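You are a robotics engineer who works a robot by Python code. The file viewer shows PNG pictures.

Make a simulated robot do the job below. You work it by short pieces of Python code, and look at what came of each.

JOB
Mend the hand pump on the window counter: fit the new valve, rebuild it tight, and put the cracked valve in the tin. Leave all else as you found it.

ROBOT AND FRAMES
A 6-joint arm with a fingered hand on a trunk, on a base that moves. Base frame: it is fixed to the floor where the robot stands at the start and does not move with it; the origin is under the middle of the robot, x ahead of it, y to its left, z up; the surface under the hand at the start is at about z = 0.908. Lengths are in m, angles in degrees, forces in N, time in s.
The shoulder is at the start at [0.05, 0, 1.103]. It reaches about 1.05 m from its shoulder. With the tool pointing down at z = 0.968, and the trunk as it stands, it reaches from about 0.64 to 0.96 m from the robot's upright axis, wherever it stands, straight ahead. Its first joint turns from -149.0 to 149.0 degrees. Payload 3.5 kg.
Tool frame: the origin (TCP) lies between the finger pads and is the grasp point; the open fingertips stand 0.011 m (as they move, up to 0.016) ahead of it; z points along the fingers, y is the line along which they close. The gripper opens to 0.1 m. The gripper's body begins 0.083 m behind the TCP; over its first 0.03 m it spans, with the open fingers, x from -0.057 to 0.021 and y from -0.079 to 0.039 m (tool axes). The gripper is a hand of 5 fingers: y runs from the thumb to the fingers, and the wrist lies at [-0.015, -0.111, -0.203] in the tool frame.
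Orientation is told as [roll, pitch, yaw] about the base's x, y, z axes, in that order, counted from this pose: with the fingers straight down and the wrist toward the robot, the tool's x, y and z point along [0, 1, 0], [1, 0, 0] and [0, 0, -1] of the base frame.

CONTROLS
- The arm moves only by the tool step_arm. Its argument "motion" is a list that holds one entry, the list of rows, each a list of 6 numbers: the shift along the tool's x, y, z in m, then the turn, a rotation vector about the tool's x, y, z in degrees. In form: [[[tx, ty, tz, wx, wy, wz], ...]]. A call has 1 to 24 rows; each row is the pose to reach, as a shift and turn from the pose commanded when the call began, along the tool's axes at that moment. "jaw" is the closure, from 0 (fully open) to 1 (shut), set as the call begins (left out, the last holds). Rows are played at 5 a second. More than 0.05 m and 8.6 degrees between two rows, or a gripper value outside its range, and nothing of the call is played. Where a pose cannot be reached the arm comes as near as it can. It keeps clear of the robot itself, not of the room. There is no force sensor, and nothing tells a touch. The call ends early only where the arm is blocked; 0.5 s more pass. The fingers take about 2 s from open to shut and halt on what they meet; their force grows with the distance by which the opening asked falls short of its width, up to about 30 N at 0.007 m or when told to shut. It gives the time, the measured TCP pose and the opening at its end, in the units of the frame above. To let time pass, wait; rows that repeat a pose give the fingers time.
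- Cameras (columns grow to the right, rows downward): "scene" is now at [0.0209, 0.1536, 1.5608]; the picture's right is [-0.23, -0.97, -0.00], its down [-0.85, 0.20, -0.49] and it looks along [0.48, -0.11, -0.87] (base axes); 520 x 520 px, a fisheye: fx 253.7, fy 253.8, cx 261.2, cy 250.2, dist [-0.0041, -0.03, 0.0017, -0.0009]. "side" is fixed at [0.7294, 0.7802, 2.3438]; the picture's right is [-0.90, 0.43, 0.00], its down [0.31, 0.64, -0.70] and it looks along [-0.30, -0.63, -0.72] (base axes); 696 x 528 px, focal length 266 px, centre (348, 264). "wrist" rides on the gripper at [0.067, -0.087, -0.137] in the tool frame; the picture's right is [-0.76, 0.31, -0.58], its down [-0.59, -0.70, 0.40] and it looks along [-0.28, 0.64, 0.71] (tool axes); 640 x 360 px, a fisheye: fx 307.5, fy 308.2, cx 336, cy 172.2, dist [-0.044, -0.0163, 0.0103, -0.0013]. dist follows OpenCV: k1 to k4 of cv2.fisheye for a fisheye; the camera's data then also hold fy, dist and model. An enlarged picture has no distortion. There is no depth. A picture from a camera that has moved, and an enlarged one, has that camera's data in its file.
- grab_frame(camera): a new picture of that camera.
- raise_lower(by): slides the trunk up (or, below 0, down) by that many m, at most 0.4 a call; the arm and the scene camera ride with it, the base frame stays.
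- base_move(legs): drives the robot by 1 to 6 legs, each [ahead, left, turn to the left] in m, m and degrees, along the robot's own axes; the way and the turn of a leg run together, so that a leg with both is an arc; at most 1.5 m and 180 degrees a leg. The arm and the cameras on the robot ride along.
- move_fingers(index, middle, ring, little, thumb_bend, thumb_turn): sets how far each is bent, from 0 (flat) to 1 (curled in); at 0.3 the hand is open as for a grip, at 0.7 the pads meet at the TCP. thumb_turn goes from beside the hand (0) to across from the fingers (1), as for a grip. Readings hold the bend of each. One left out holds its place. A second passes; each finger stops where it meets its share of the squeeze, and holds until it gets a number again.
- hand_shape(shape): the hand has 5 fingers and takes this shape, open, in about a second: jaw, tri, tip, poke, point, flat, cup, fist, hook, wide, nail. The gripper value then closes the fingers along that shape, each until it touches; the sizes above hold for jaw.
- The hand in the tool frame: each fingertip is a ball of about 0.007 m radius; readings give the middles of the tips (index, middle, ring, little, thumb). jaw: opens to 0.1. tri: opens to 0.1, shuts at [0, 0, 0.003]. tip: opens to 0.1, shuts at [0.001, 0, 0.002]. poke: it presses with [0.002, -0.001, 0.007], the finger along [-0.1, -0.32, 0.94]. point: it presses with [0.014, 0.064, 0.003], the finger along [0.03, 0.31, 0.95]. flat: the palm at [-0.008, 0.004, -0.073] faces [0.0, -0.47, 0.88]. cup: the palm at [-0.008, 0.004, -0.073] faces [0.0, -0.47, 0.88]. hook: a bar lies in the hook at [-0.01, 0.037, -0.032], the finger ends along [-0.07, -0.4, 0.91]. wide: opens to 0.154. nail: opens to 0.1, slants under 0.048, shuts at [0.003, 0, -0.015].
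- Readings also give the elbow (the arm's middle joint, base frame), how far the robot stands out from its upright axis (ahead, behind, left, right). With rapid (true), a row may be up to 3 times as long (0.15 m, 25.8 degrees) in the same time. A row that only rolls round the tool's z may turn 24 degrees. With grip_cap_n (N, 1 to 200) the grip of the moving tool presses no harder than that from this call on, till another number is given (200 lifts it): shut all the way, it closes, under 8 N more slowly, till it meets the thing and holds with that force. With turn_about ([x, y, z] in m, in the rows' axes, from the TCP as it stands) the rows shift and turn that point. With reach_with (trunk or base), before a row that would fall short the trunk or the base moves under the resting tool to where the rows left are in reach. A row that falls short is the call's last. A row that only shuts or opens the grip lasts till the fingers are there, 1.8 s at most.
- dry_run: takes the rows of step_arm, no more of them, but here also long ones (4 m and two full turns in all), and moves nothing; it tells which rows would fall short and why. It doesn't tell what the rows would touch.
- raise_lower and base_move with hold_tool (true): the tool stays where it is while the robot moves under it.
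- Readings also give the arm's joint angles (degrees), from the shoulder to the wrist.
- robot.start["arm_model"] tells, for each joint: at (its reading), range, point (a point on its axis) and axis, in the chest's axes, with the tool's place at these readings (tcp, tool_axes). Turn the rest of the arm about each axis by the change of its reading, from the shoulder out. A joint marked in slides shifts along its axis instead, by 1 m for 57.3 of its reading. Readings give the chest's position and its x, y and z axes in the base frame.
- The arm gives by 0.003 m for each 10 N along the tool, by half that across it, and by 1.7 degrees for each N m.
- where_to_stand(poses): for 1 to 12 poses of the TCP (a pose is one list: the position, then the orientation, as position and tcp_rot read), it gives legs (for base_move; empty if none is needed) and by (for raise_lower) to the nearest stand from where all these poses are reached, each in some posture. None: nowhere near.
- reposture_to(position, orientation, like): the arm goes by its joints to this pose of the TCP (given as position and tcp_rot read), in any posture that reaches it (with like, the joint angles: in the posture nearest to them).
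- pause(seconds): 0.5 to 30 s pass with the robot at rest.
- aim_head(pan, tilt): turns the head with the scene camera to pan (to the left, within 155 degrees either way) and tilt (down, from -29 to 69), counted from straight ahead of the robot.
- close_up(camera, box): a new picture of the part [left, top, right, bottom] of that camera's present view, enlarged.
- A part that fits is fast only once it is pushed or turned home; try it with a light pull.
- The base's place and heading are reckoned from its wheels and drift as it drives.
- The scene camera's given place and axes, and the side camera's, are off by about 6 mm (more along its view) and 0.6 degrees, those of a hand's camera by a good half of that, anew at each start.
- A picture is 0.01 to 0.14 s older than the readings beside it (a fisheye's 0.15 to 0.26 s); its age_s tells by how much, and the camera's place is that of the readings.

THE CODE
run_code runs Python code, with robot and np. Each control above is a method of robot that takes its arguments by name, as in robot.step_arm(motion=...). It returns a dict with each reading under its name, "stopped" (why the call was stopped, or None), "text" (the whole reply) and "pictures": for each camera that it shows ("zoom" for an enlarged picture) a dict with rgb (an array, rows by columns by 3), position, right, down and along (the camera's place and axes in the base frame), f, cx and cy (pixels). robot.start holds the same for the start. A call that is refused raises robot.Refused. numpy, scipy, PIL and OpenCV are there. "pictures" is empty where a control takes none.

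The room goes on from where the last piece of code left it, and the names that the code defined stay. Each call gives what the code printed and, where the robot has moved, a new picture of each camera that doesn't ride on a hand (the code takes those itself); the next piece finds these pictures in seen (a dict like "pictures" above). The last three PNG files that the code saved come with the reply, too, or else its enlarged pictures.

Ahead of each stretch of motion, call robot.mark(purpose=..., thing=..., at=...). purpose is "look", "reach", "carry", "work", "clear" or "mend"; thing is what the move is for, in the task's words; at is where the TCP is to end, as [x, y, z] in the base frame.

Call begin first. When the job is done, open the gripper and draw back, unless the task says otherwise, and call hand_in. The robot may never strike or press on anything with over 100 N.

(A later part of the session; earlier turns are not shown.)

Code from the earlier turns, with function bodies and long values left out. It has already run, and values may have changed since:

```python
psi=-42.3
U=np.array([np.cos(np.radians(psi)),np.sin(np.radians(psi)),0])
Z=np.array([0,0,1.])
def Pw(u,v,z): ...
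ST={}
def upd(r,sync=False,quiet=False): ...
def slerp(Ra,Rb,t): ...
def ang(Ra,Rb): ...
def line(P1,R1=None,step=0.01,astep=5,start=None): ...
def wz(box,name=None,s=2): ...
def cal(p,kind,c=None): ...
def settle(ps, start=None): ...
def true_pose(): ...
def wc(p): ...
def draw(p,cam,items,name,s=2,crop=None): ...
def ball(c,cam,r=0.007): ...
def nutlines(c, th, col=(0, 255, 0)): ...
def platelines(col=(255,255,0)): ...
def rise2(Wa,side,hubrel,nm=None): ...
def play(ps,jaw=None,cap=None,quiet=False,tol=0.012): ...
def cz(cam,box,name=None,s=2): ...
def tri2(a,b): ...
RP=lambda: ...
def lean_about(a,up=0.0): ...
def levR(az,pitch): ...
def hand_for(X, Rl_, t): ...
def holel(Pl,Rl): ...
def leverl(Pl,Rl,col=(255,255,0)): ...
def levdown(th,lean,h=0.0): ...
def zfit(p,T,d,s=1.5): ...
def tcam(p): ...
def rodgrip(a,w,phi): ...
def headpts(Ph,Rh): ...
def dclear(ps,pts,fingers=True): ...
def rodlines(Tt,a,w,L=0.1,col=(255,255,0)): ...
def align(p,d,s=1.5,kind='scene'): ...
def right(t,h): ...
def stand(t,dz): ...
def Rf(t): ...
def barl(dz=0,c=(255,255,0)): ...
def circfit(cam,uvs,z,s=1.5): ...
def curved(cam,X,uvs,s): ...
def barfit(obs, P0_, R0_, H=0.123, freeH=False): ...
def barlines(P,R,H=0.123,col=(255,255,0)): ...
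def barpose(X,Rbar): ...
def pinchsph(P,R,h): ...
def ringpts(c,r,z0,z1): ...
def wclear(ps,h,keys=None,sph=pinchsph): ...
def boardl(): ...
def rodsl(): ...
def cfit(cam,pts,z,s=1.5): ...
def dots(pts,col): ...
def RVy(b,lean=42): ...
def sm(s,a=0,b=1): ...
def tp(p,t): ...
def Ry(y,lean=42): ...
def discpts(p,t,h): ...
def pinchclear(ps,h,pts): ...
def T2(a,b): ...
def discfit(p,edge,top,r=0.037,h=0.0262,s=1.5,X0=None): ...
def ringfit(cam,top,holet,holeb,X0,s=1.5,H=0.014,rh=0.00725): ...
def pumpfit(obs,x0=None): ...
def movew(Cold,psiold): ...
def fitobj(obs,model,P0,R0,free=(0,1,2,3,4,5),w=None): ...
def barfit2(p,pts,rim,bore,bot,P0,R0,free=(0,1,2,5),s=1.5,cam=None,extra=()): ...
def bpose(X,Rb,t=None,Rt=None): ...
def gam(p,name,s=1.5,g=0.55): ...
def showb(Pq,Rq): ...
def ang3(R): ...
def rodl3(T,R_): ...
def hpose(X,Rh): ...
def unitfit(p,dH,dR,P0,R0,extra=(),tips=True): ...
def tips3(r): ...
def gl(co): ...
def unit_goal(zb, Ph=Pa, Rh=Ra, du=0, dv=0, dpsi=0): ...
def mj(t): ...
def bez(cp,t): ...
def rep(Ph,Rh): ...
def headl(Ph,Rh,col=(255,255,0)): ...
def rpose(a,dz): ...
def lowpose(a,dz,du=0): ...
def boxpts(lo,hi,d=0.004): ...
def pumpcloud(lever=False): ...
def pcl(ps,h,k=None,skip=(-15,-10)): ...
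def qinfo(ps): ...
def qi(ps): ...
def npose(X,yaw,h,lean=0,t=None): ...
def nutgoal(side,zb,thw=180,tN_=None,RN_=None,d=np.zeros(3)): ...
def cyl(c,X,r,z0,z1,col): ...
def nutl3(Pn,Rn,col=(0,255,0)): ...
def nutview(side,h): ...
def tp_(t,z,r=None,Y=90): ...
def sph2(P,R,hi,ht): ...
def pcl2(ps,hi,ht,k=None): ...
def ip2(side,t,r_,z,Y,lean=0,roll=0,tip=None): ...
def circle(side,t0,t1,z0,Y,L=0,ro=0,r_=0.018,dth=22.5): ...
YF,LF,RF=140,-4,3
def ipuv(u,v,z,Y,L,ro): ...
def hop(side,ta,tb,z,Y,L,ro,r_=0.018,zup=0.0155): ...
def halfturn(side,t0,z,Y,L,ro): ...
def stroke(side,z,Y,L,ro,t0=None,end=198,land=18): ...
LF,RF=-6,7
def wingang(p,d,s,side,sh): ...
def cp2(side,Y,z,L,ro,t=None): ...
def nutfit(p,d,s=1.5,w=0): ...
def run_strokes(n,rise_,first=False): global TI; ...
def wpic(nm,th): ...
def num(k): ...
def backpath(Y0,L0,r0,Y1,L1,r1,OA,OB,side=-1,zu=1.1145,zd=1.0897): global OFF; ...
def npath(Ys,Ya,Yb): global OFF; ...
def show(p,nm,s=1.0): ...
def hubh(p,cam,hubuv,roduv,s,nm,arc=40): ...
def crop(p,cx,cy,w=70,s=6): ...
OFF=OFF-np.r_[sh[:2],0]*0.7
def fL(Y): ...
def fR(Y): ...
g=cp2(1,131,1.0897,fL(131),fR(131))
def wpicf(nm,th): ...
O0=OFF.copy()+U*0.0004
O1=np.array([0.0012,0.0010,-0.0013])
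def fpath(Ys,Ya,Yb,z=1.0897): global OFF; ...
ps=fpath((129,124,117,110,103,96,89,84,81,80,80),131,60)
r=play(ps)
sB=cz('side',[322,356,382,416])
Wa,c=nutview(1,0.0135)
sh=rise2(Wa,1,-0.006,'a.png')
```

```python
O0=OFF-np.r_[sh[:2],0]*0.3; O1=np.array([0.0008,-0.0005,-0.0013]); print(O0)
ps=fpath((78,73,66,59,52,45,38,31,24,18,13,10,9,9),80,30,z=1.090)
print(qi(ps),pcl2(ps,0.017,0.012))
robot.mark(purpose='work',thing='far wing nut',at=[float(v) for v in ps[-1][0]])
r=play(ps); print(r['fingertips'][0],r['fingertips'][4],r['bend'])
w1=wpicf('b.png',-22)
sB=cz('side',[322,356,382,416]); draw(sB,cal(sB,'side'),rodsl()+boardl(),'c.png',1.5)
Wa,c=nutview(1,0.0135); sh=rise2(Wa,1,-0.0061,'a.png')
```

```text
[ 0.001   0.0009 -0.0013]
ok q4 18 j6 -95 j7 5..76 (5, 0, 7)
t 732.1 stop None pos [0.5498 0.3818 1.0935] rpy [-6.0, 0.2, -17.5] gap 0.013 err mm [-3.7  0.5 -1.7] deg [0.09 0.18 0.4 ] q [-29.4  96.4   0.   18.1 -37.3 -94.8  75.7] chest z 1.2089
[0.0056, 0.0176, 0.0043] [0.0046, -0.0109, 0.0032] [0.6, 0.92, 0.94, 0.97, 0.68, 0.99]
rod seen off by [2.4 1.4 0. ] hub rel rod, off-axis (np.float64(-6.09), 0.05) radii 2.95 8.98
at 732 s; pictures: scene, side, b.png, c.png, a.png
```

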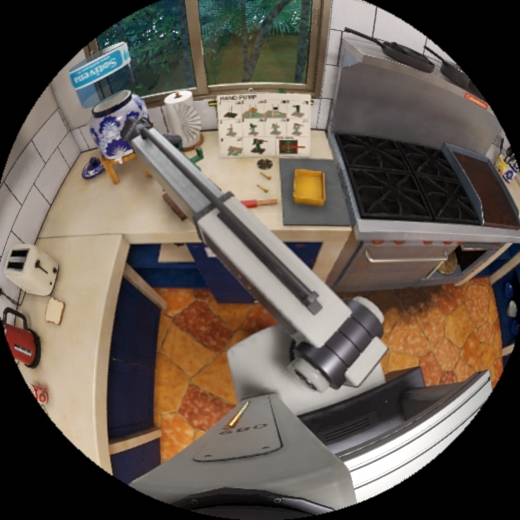

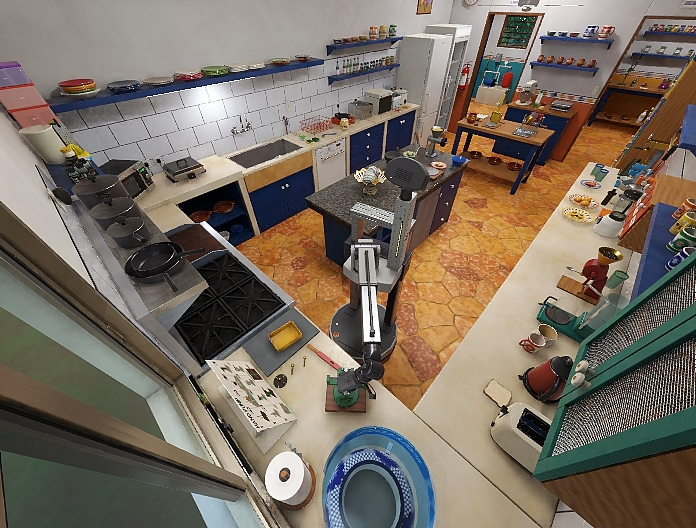

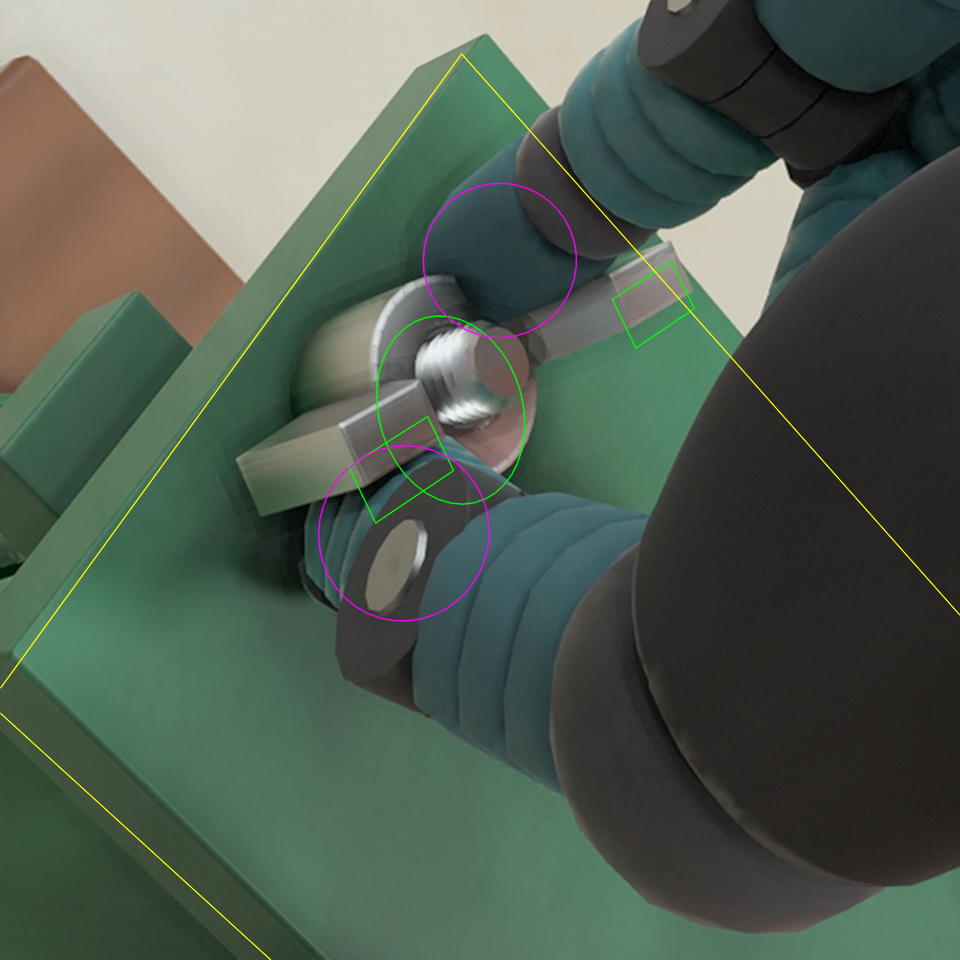

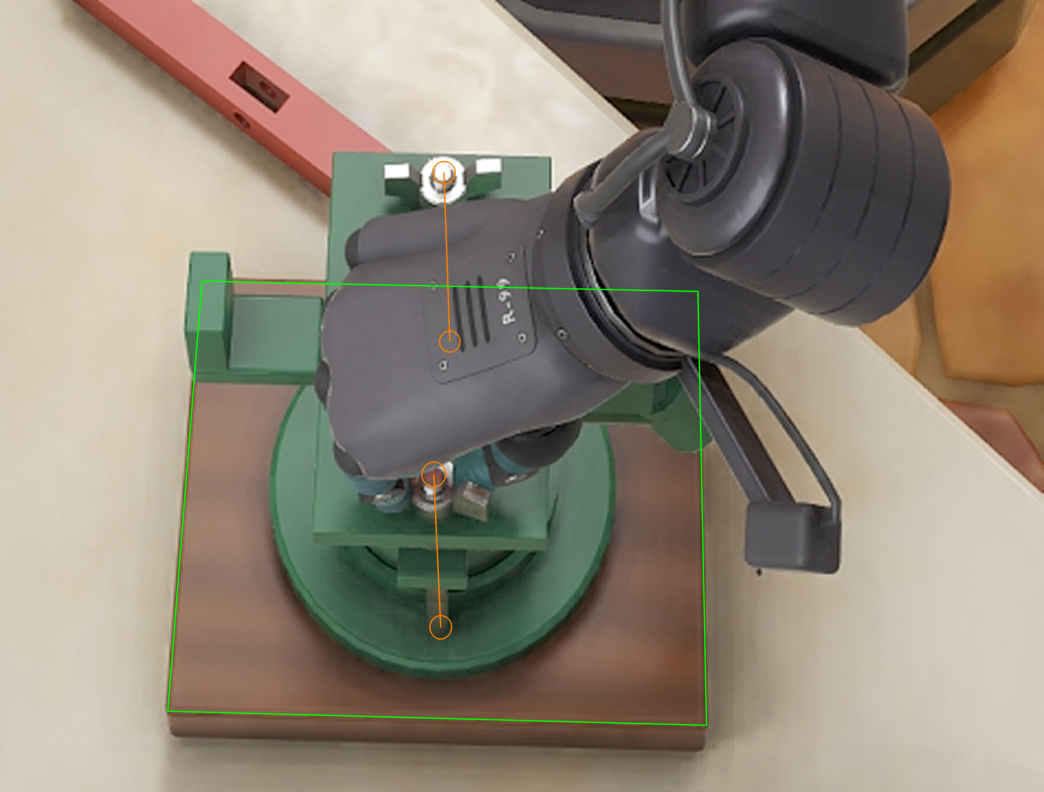

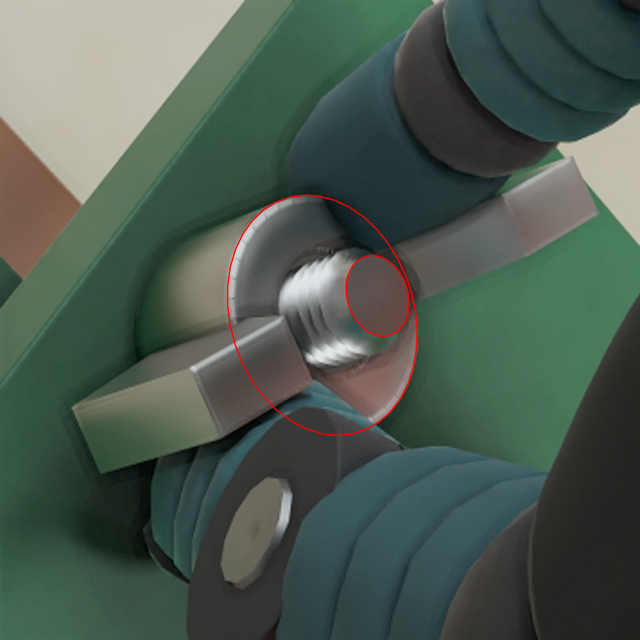

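```python
OA=OFF.copy(); OB=np.array([-0.0001,0.0026,-0.0012]); ps=[]
TI=np.array([0.006,0.031,0.0045])
for z in (1.094,1.102,1.111): ps.append(cp2(1,9,z,fL(9),0))
n=16; w=np.cumsum([0.4,0.8]+[1]*(n-1)+[0.6,0.25]); w/=w[-1]
OFF=OB; gL=ip2(1,25,0.0185,1.1135,YF,LF,RF); gc=cp2(1,140,1.117,LF,RF)
for t in w:
    OFF=OA+(OB-OA)*t; Y=9+131*t; P,R=cp2(1,Y,1.117,fL(Y),np.interp(Y,[90,140],[0,RF]))
    ps.append((P+(gL[0]-gc[0])*sm(np.clip((Y-85)/55,0,1)),R))
print(len(ps),qi(ps),pcl2(ps,0.033,0.022),max(ang(a[1],b[1]) for a,b in zip(ps,ps[1:])),[pcl2([p_],0.033,0.022)[0] for p_ in ps])
```

```text
22 ok q4 18 j6 -96 j7 -66..75 (6, 14, 6) 7.695153533676035 [11, 16, 20, 19, 16, 12, 10, 8, 8, 10, 12, 9, 7, 7, 6, 6, 13, 23, 25, 19, 17, 17]
at 732 s; pictures: none, as the robot has not moved
```

```python
robot.mark(purpose='work',thing='far wing nut',at=[float(v) for v in gL[0]])
r=upd(robot.move_fingers(index=0.555,thumb_bend=0.605,thumb_turn=0.955),quiet=True); print(r['fingertips'][0],r['fingertips'][4],r['bend'])
r=play(ps); print(r['fingertips'][0],r['fingertips'][4],r['bend'])
Wa,c=nutview(1,0.0135); sh=rise2(Wa,1,-0.0061,'a.png')
wW=wz([230,120,400,290]); wW['T']=true_pose(); P,R=true_pose(); c=wc(wW)
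draw(wW,c,nutlines(Pw(0,0.0516,1.0792)+sh,psi-25)+platelines()+[(ball(P+R@t,c),(255,0,255)) for t in wW['tips'][[0,4]]],'b.png',1.5)
sB=cz('side',[322,356,382,416]); draw(sB,cal(sB,'side'),rodsl()+boardl(),'c.png',1.5)
```

```text
[0.0059, 0.0288, 0.0051] [0.0055, -0.0216, 0.0028] [0.51, 0.92, 0.94, 0.97, 0.56, 0.98]
t 738.3 stop None pos [0.5917 0.3583 1.1229] rpy [-5.9, 6.7, 112.8] gap 0.0395 err mm [ 0.5  1.2 -0.7] deg [0.19 0.23 0.42] q [-13.   99.5   0.   17.   25.2 -81.9 -67. ] chest z 1.2094
[0.0056, 0.0332, 0.0057] [0.0055, -0.0216, 0.0028] [0.48, 0.92, 0.94, 0.97, 0.6, 0.98]
rod seen off by [-0.4 -1.   0. ] hub rel rod, off-axis (np.float64(-6.15), 0.02) radii 2.93 8.9
at 738 s; pictures: scene, side, a.png, b.png, c.png
```

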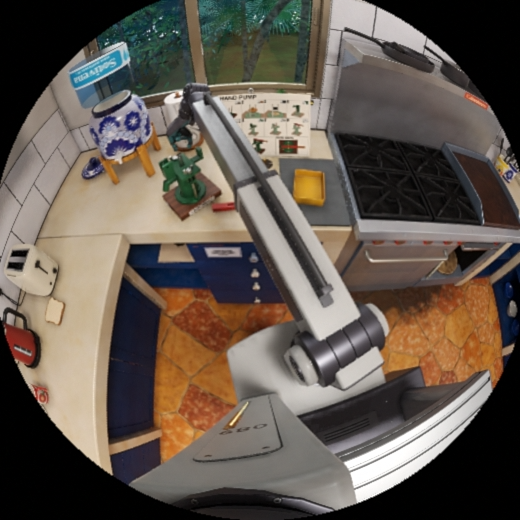

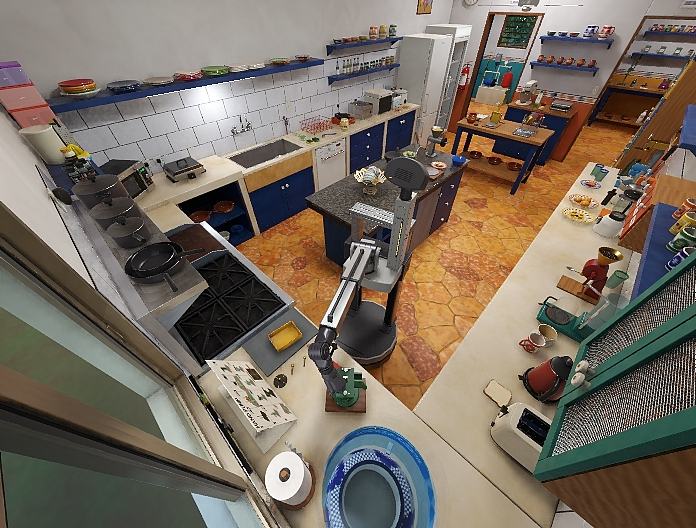

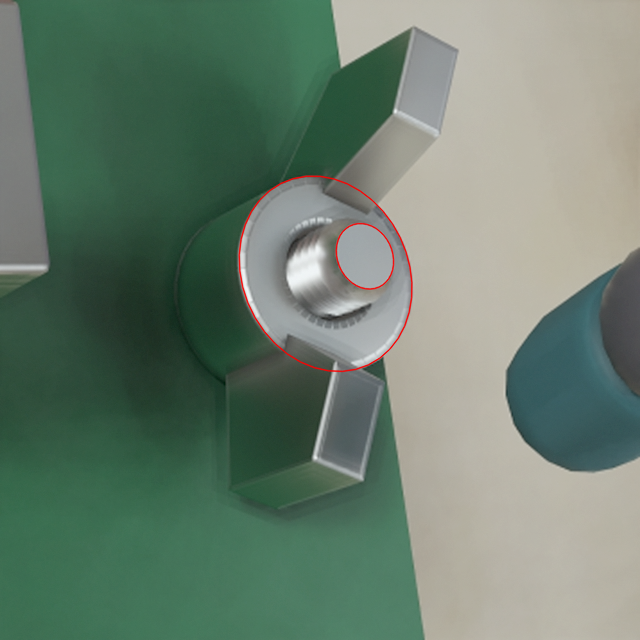

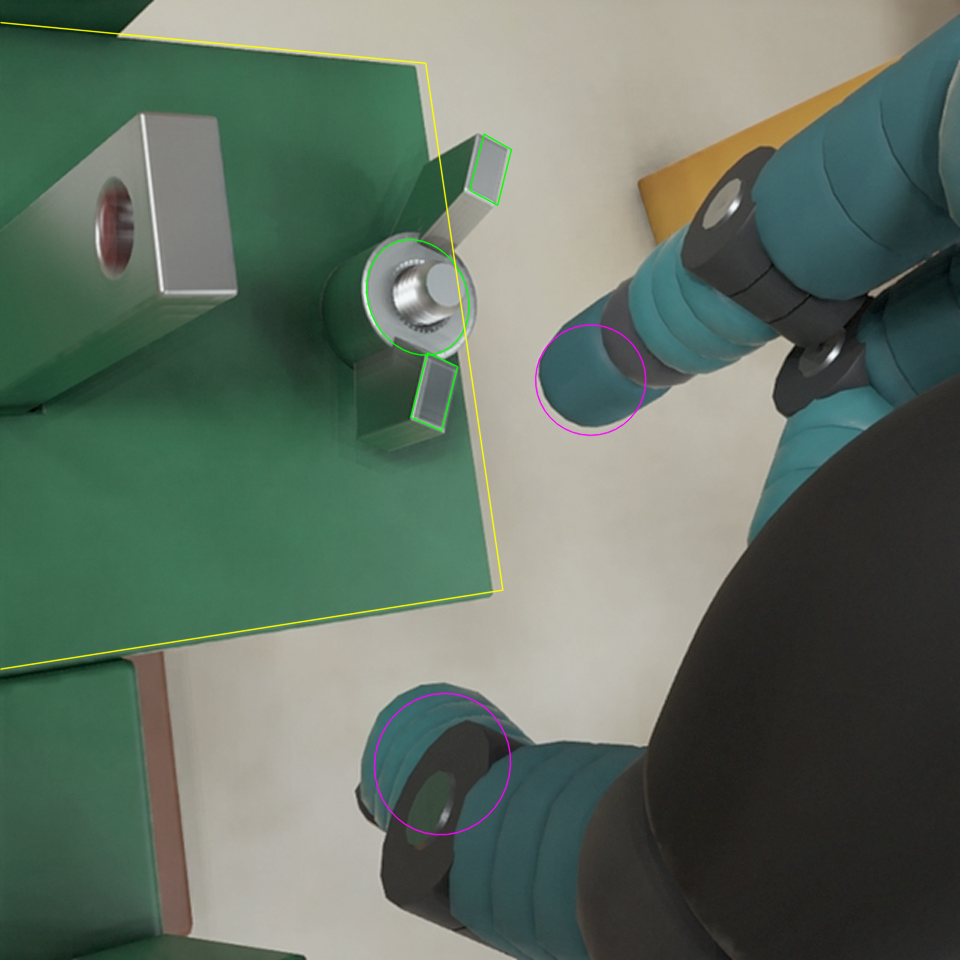

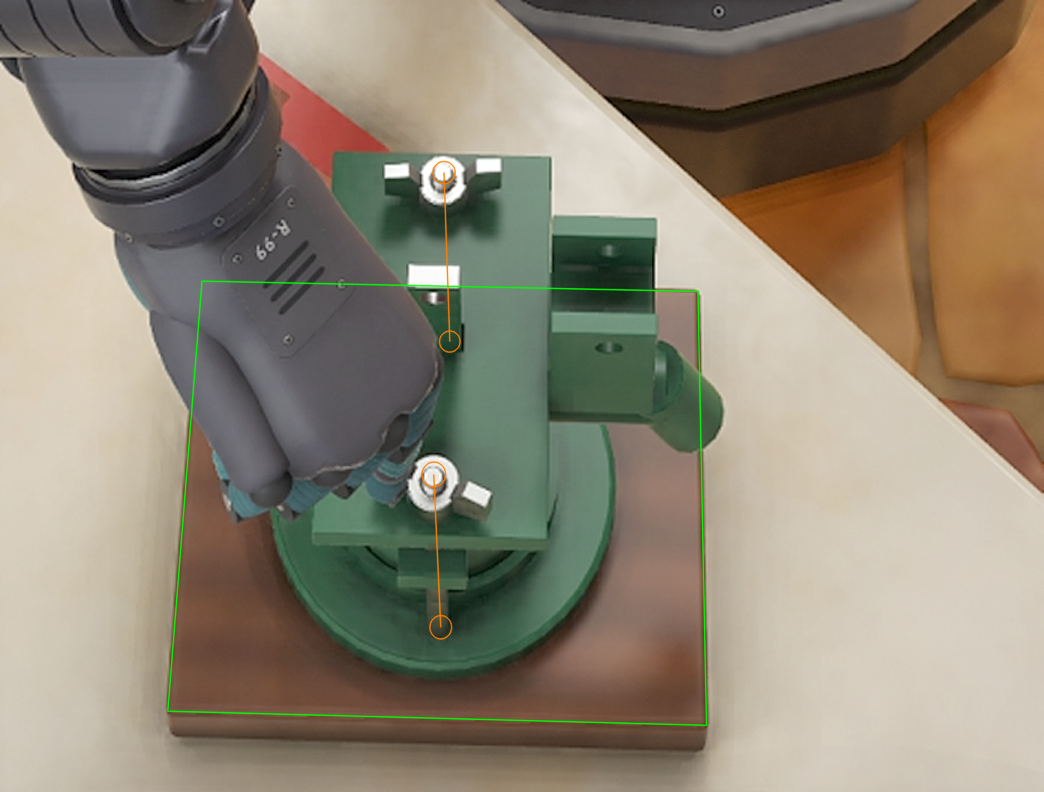

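```python
OFF=OFF-np.r_[sh[:2],0]*0.6; TI=np.array([0.0056,0.0335,0.0055])
z=1.0973
ps=[ip2(1,25,0.0185,1.108,YF,LF,RF),ip2(1,22,0.018,z+0.002,YF,LF,RF)]+circle(1,22,YF-194,z,YF,LF,RF,dth=16)+[ip2(1,YF-194,0.018,z+0.001,YF,LF,RF)]
h_=hop(1,YF-194,YF,z,YF,LF,RF)[:2]
gC=cp2(1,131,1.0895,fL(131),fR(131)); gCu=cp2(1,131,1.1125,fL(131),fR(131))
ps+=h_+[(h_[1][0]*0.55+gCu[0]*0.45+Z*0.001,slerp(h_[1][1],gCu[1],0.45)),(h_[1][0]*0.12+gCu[0]*0.88,slerp(h_[1][1],gCu[1],0.9))]+settle(line(*gC,step=0.008,start=gCu),gCu)
print(len(ps),qi(ps),pcl2(ps,0.036,0.022))
robot.mark(purpose='work',thing='far wing nut',at=[float(v) for v in ps[-1][0]])
r=play(ps); print(r['fingertips'][0],r['fingertips'][4],r['bend'])
Wa,c=nutview(1,0.013); sh=rise2(Wa,1,-0.0063,'a.png')
w0=wpicf('b.png',95)
sB=cz('side',[322,356,382,416]); draw(sB,cal(sB,'side'),rodsl()+boardl(),'c.png',1.5)
```

```text
17 ok q4 17 j6 -82 j7 -67..-57 (9, 2, 6)
t 741.7 stop None pos [0.562  0.3863 1.0925] rpy [-5.4, 3.2, 104.3] gap 0.0438 err mm [ 0.9  1.6 -2.1] deg [-0.21 -0.04  0.48] q [-15.6  97.1   0.   15.9  25.1 -73.5 -57.9] chest z 1.2094
[0.0064, 0.0374, 0.0042] [0.0055, -0.0216, 0.0028] [0.45, 0.92, 0.94, 0.97, 0.54, 0.98]
rod seen off by [-0.8 -0.6  0. ] hub rel rod, off-axis (np.float64(-6.41), 0.07) radii 2.92 8.87
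at 742 s; pictures: scene, side, a.png, b.png, c.png
```

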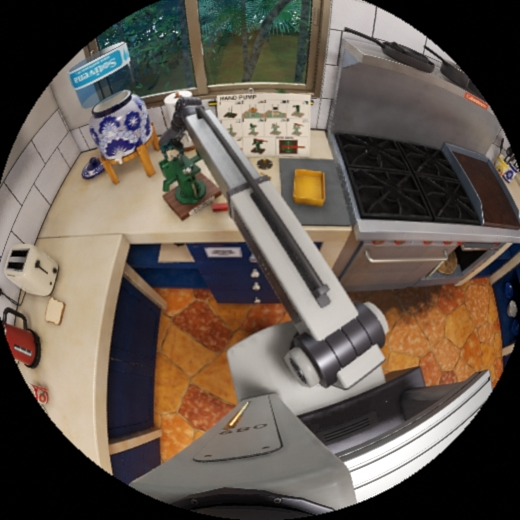

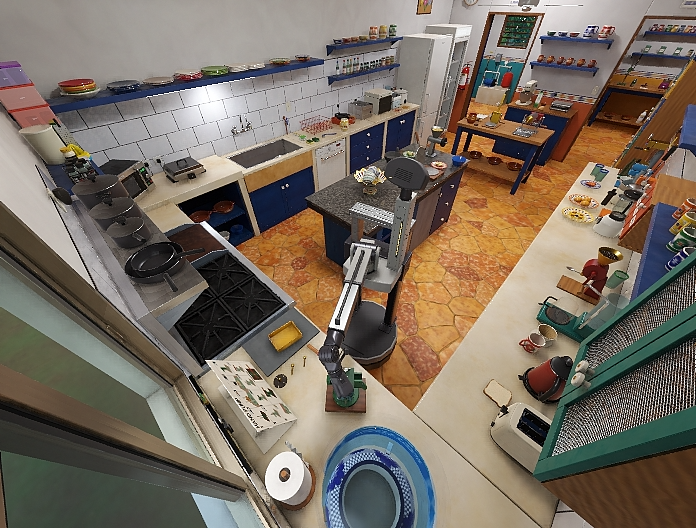

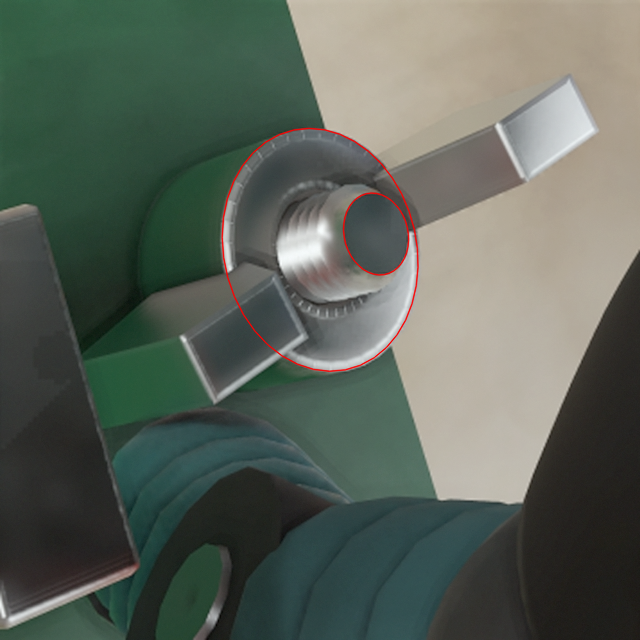

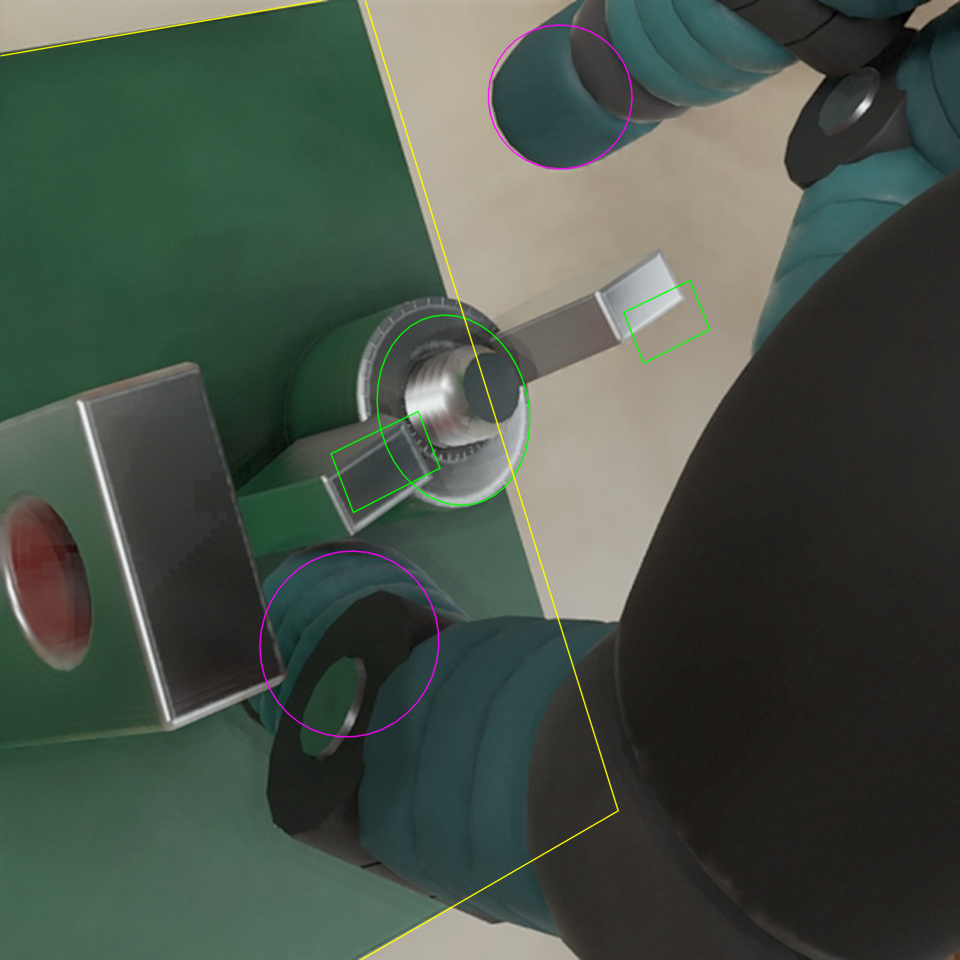

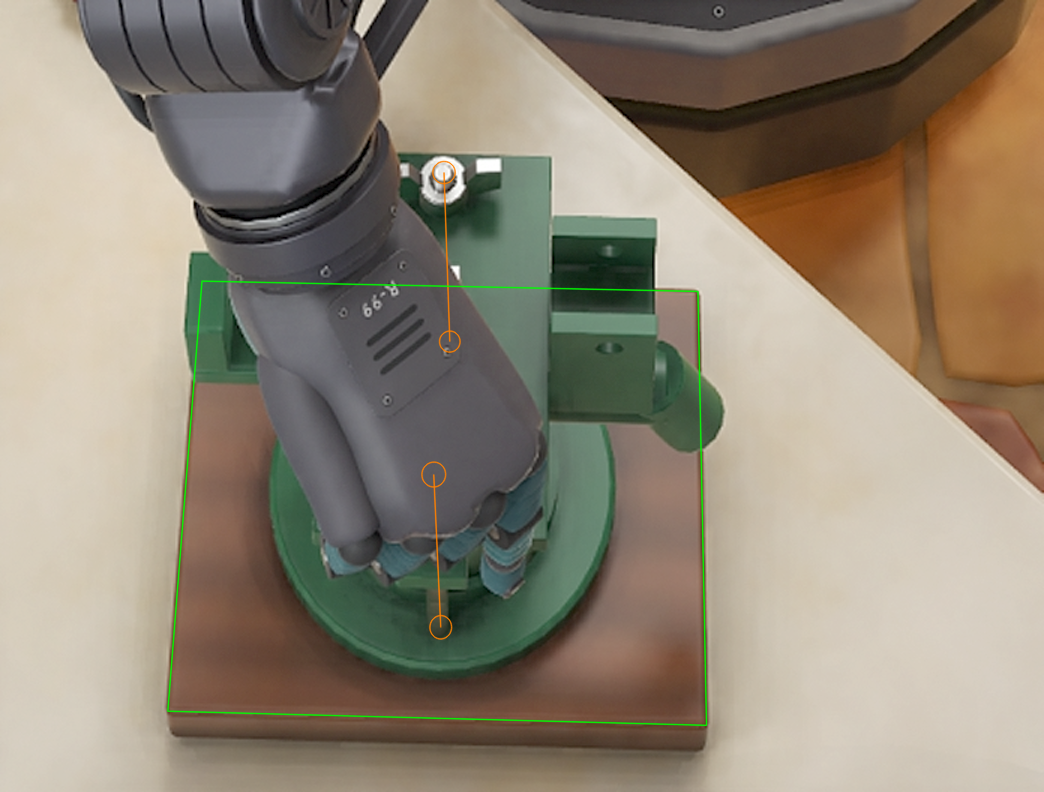

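```python
r=upd(robot.move_fingers(index=0.668,thumb_bend=0.68,thumb_turn=0.955),quiet=True); print(r['fingertips'][0],r['fingertips'][4],r['bend'])
w0=wpicf('a.png',97)
O0=OFF-np.r_[sh[:2],0]*0.5; O1=np.array([0.0012,0.0008,-0.0013]); print(O0)
ps=fpath((129,124,117,110,103,96,89,84,81,80,80),131,70,z=1.0895)
robot.mark(purpose='work',thing='far wing nut',at=[float(v) for v in ps[-1][0]])
r=play(ps); print(r['fingertips'][0],r['fingertips'][4],r['bend'])
w1=wpicf('b.png',47)
sB=cz('side',[322,356,382,416]); draw(sB,cal(sB,'side'),rodsl()+boardl(),'c.png',1.5)
Wa,c=nutview(1,0.0135); sh=rise2(Wa,1,-0.0065)
```

```text
[0.0058, 0.0185, 0.0039] [0.0053, -0.0105, 0.0027] [0.58, 0.92, 0.94, 0.97, 0.68, 0.99]
[ 0.0009  0.0031 -0.0012]
t 745.3 stop None pos [0.5589 0.3819 1.0925] rpy [-5.5, 0.0, 53.6] gap 0.0133 err mm [-0.5  0.3 -2.2] deg [-0.  -0.   0.5] q [-21.8  97.1   0.   13.   -6.9 -60.4   2.6] chest z 1.2094
[0.0061, 0.0155, 0.0044] [0.0061, -0.0128, 0.004] [0.62, 0.92, 0.94, 0.97, 0.69, 0.98]
rod seen off by [-0.8  1.   0. ] hub rel rod, off-axis (np.float64(-6.56), 0.06) radii 2.96 8.96
at 745 s; pictures: scene, side, a.png, b.png, c.png
```

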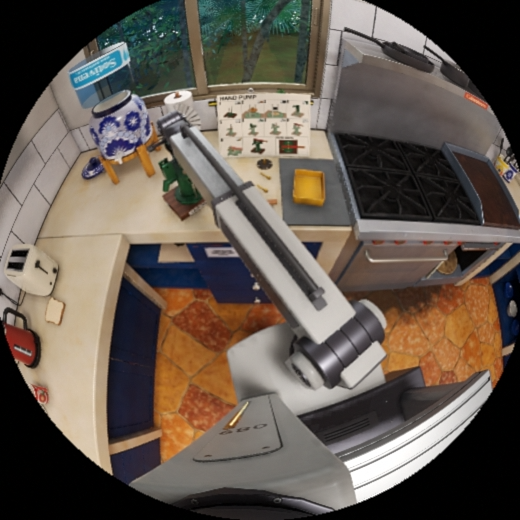

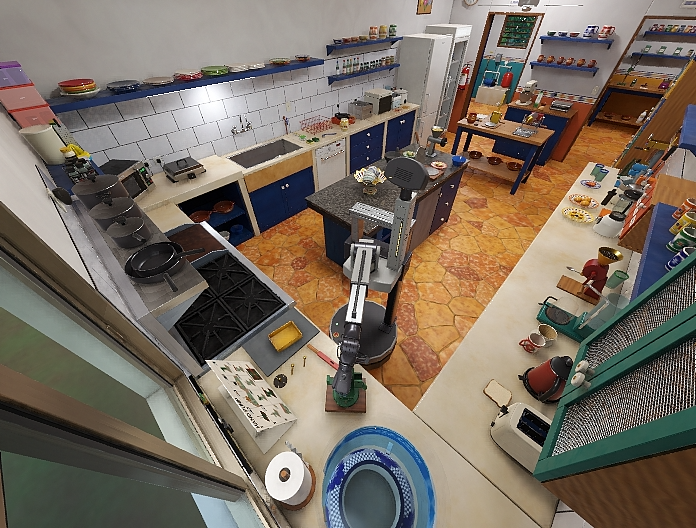

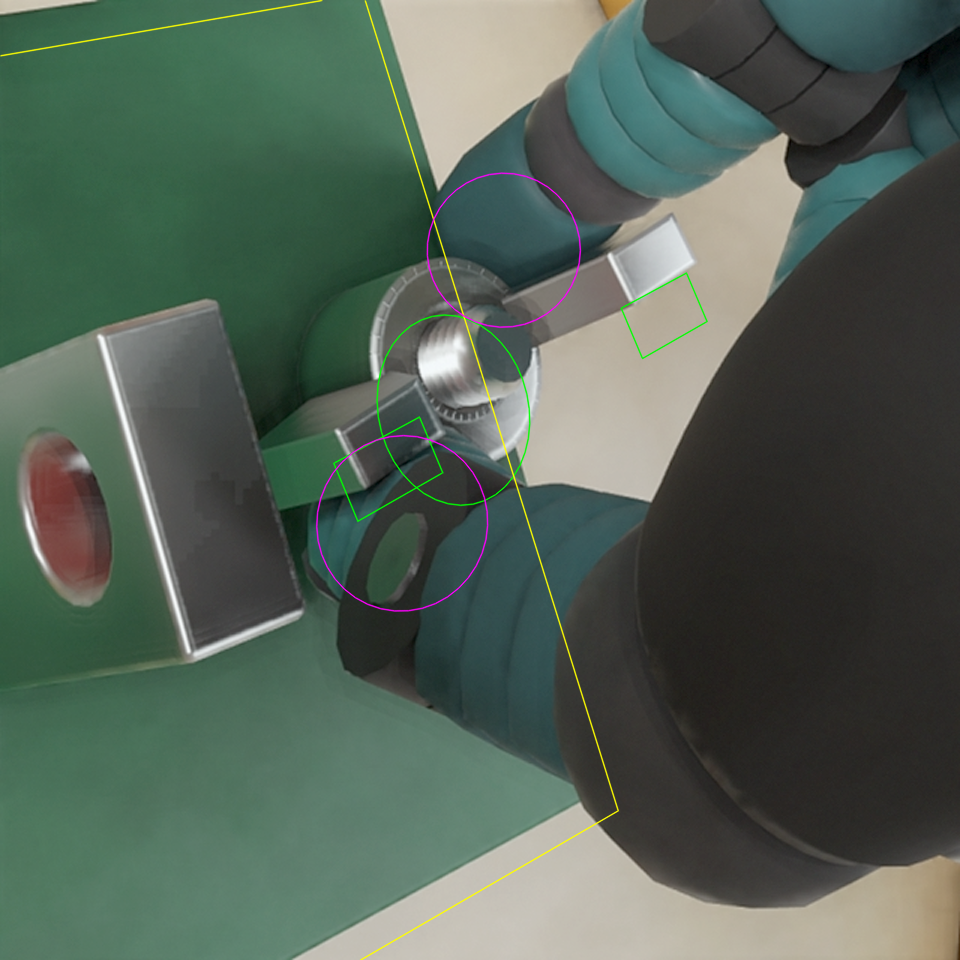

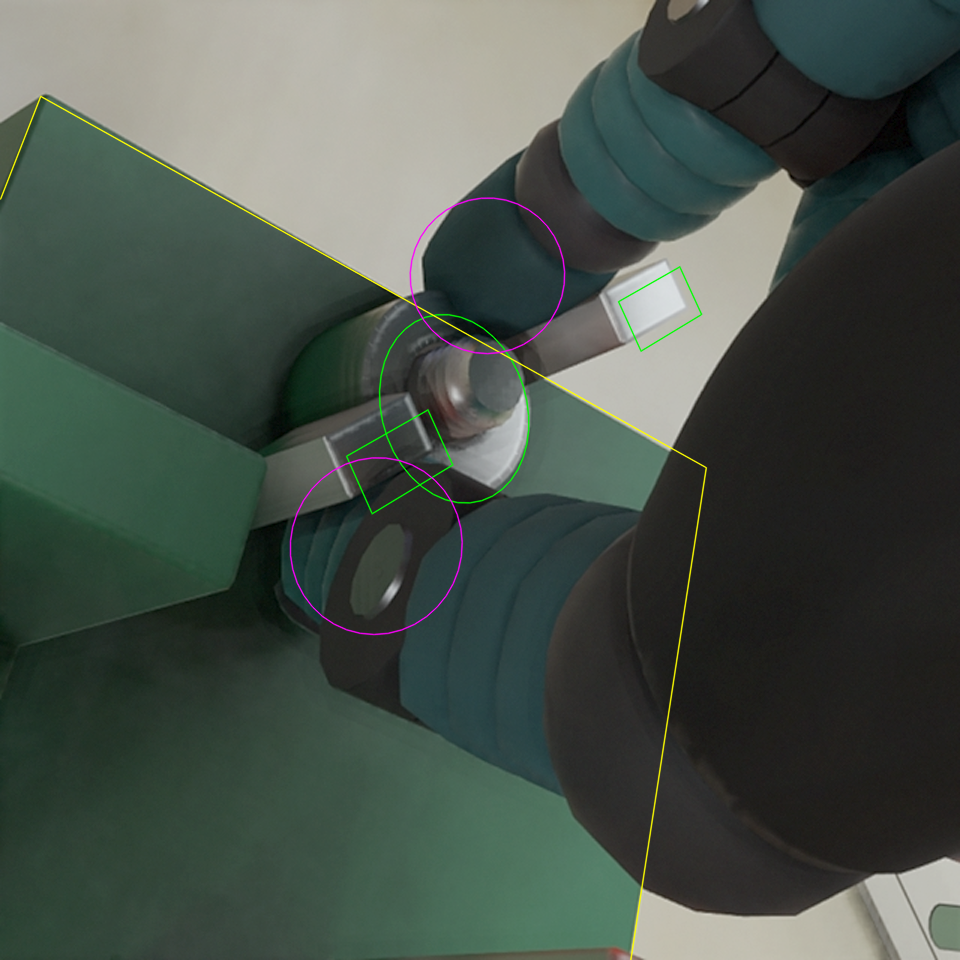

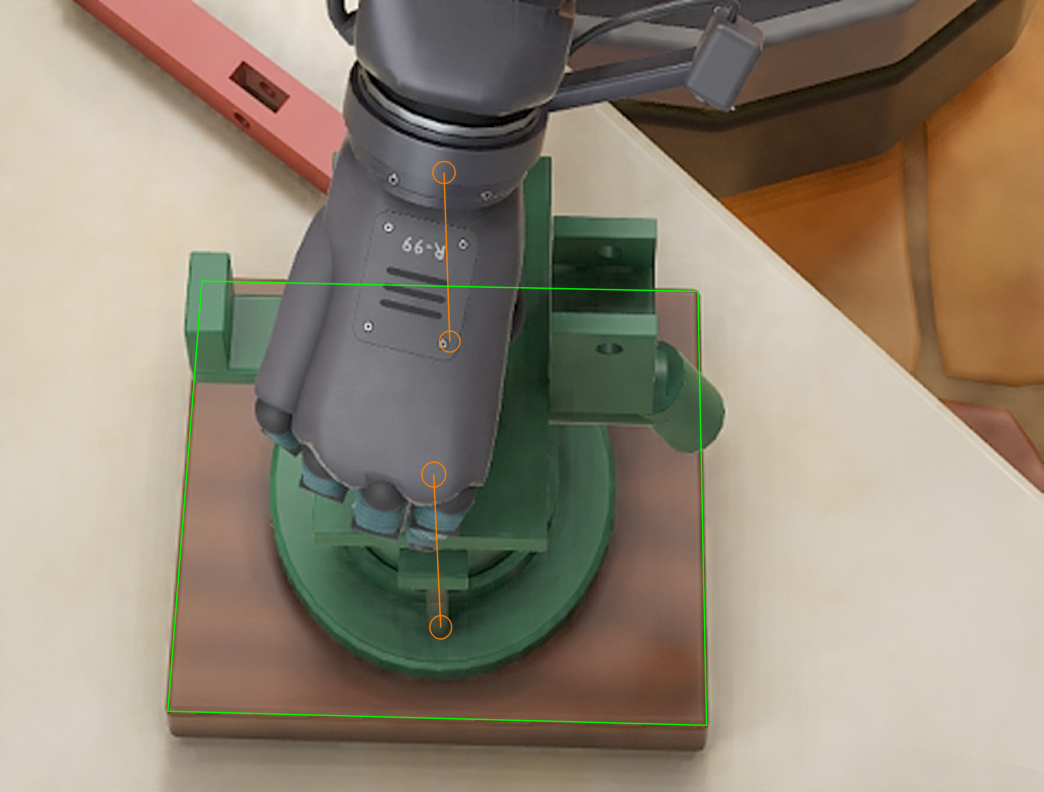

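```python
O0=OFF-np.r_[sh[:2],0]*0.3; O1=np.array([0.0008,0.0,-0.0013]); print(O0)
ps=fpath((78,73,67,60,54,49,46,45,45),80,45,z=1.0897)
robot.mark(purpose='work',thing='far wing nut',at=[float(v) for v in ps[-1][0]])
r=play(ps); print(r['fingertips'][0],r['fingertips'][4],r['bend'])
w1=wpicf('b.png',12)
sB=cz('side',[322,356,382,416]); draw(sB,cal(sB,'side'),rodsl()+boardl(),'c.png',1.5)
Wa,c=nutview(1,0.0135); sh=rise2(Wa,1,-0.0066,'a.png')
```

```text
[ 0.0012  0.0008 -0.0013]
t 747.2 stop None pos [0.5561 0.3801 1.0928] rpy [-6.8, 0.0, 18.2] gap 0.0133 err mm [-0.9 -0.7 -2.2] deg [0.03 0.01 0.1 ] q [-27.1  96.8   0.   14.7 -30.  -74.   43.8] chest z 1.2103
[0.0061, 0.0155, 0.0044] [0.0048, -0.0127, 0.0037] [0.62, 0.92, 0.94, 0.97, 0.68, 0.99]
rod seen off by [0.4 0.8 0. ] hub rel rod, off-axis (np.float64(-6.15), 0.18) radii 2.95 8.61
at 747 s; pictures: scene, side, b.png, c.png, a.png
```

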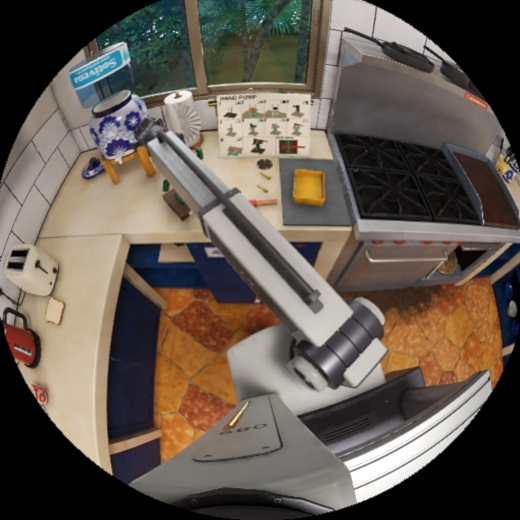

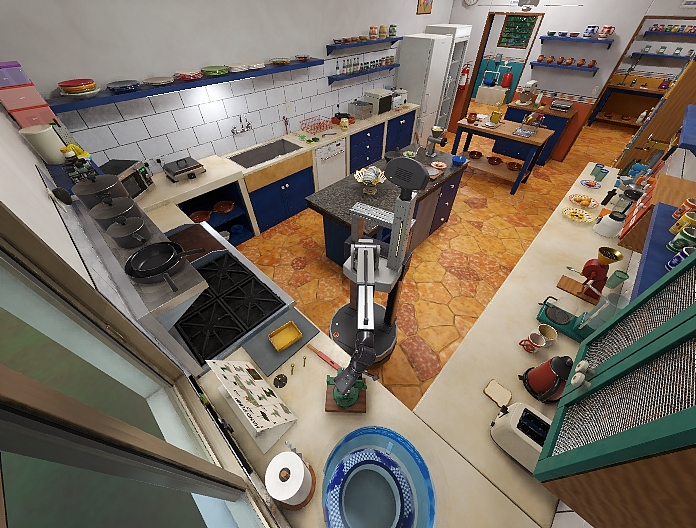

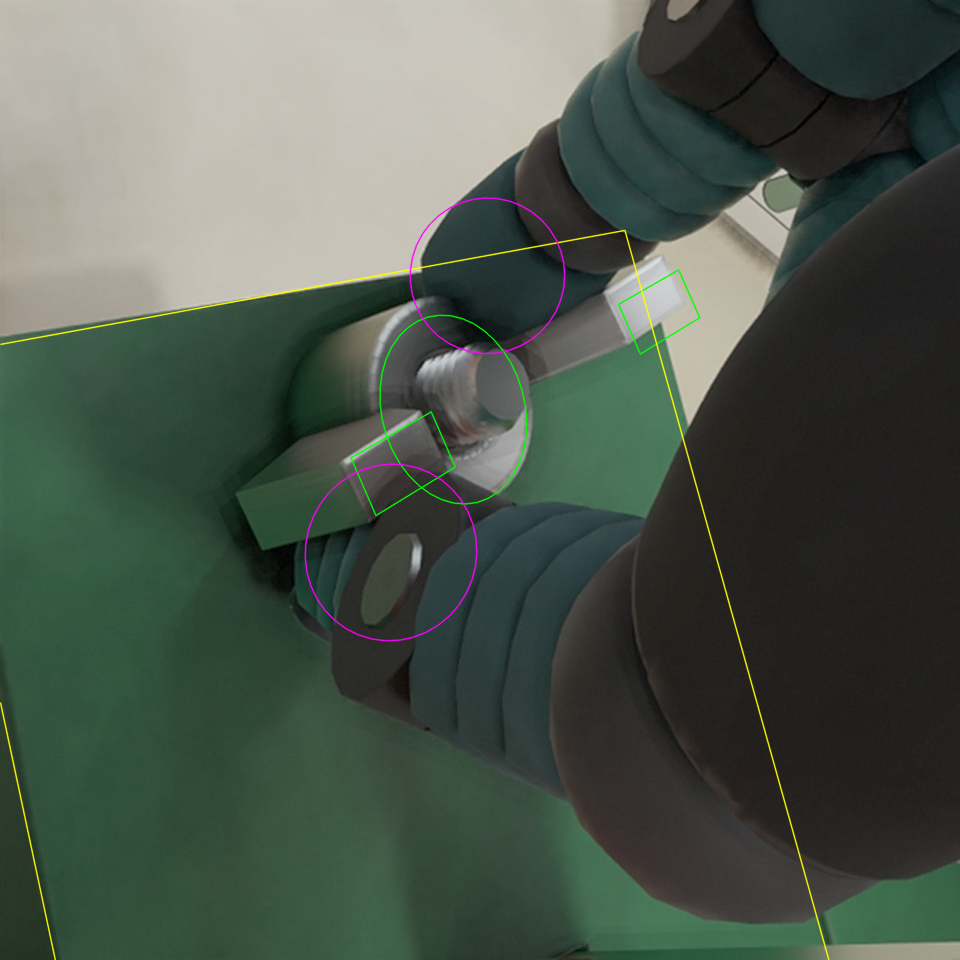

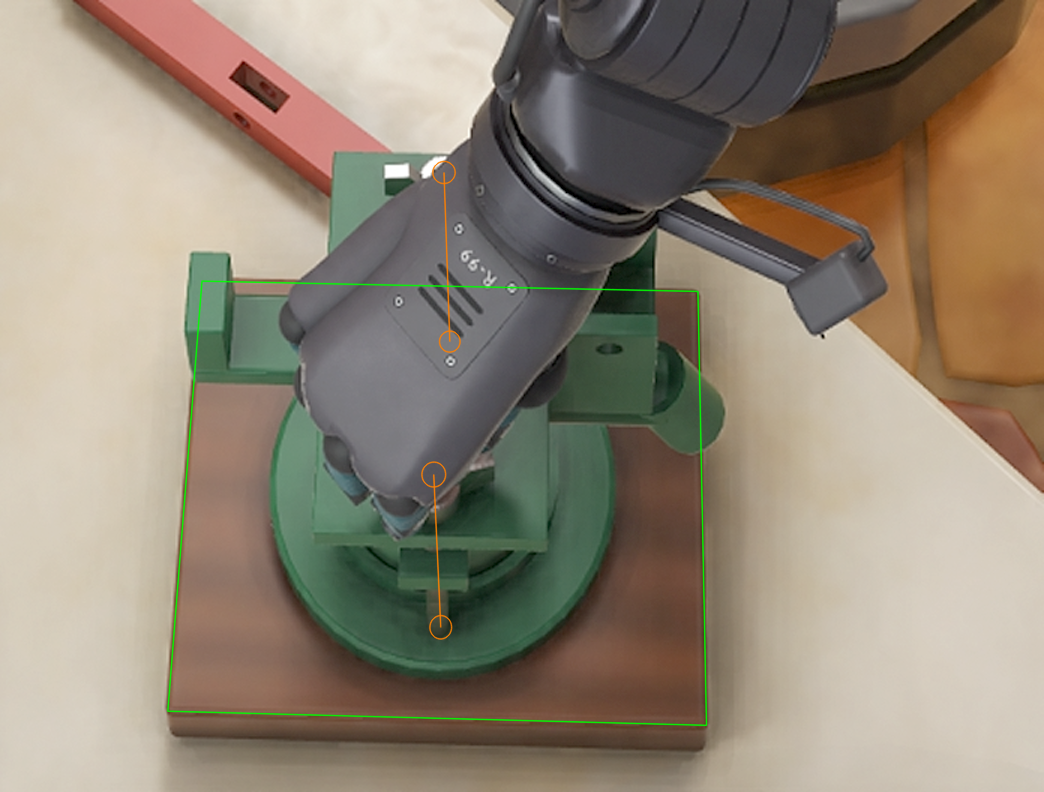

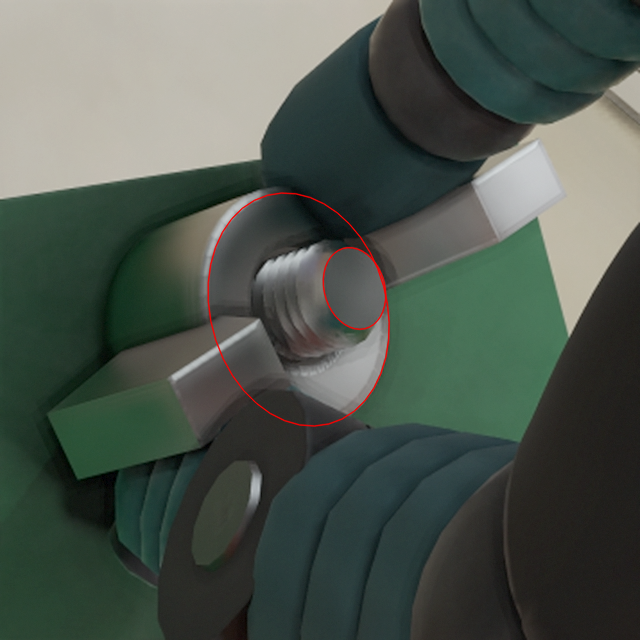

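```python
O0=OFF-np.r_[sh[:2],0]*0.3; O1=np.array([0.0002,-0.0003,-0.0013]); print(O0)
ps=fpath((43.5,39,34,29,24,21,20,20),45,20,z=1.0897)
robot.mark(purpose='work',thing='far wing nut',at=[float(v) for v in ps[-1][0]])
r=play(ps); print(r['fingertips'][0],r['fingertips'][4],r['bend'])
w1=wpicf('b.png',-10)
sB=cz('side',[322,356,382,416]); draw(sB,cal(sB,'side'),rodsl()+boardl(),'c.png',1.5)
Wa,c=nutview(1,0.0135); sh=rise2(Wa,1,-0.0067,'a.png')
```

```text
[ 0.0006 -0.0002 -0.0013]
t 748.9 stop None pos [0.5543 0.3814 1.0934] rpy [-6.5, -0.2, -6.3] gap 0.0134 err mm [-0.9  0.5 -1.6] deg [-0.15 -0.18  0.6 ] q [-29.   96.4   0.   17.  -36.8 -88.2  66.4] chest z 1.2103
[0.0052, 0.016, 0.0039] [0.0046, -0.013, 0.0023] [0.63, 0.92, 0.94, 0.97, 0.66, 0.99]
rod seen off by [0.2 0.2 0. ] hub rel rod, off-axis (np.float64(-6.55), 0.1) radii 2.96 8.96
at 749 s; pictures: scene, side, b.png, c.png, a.png
```

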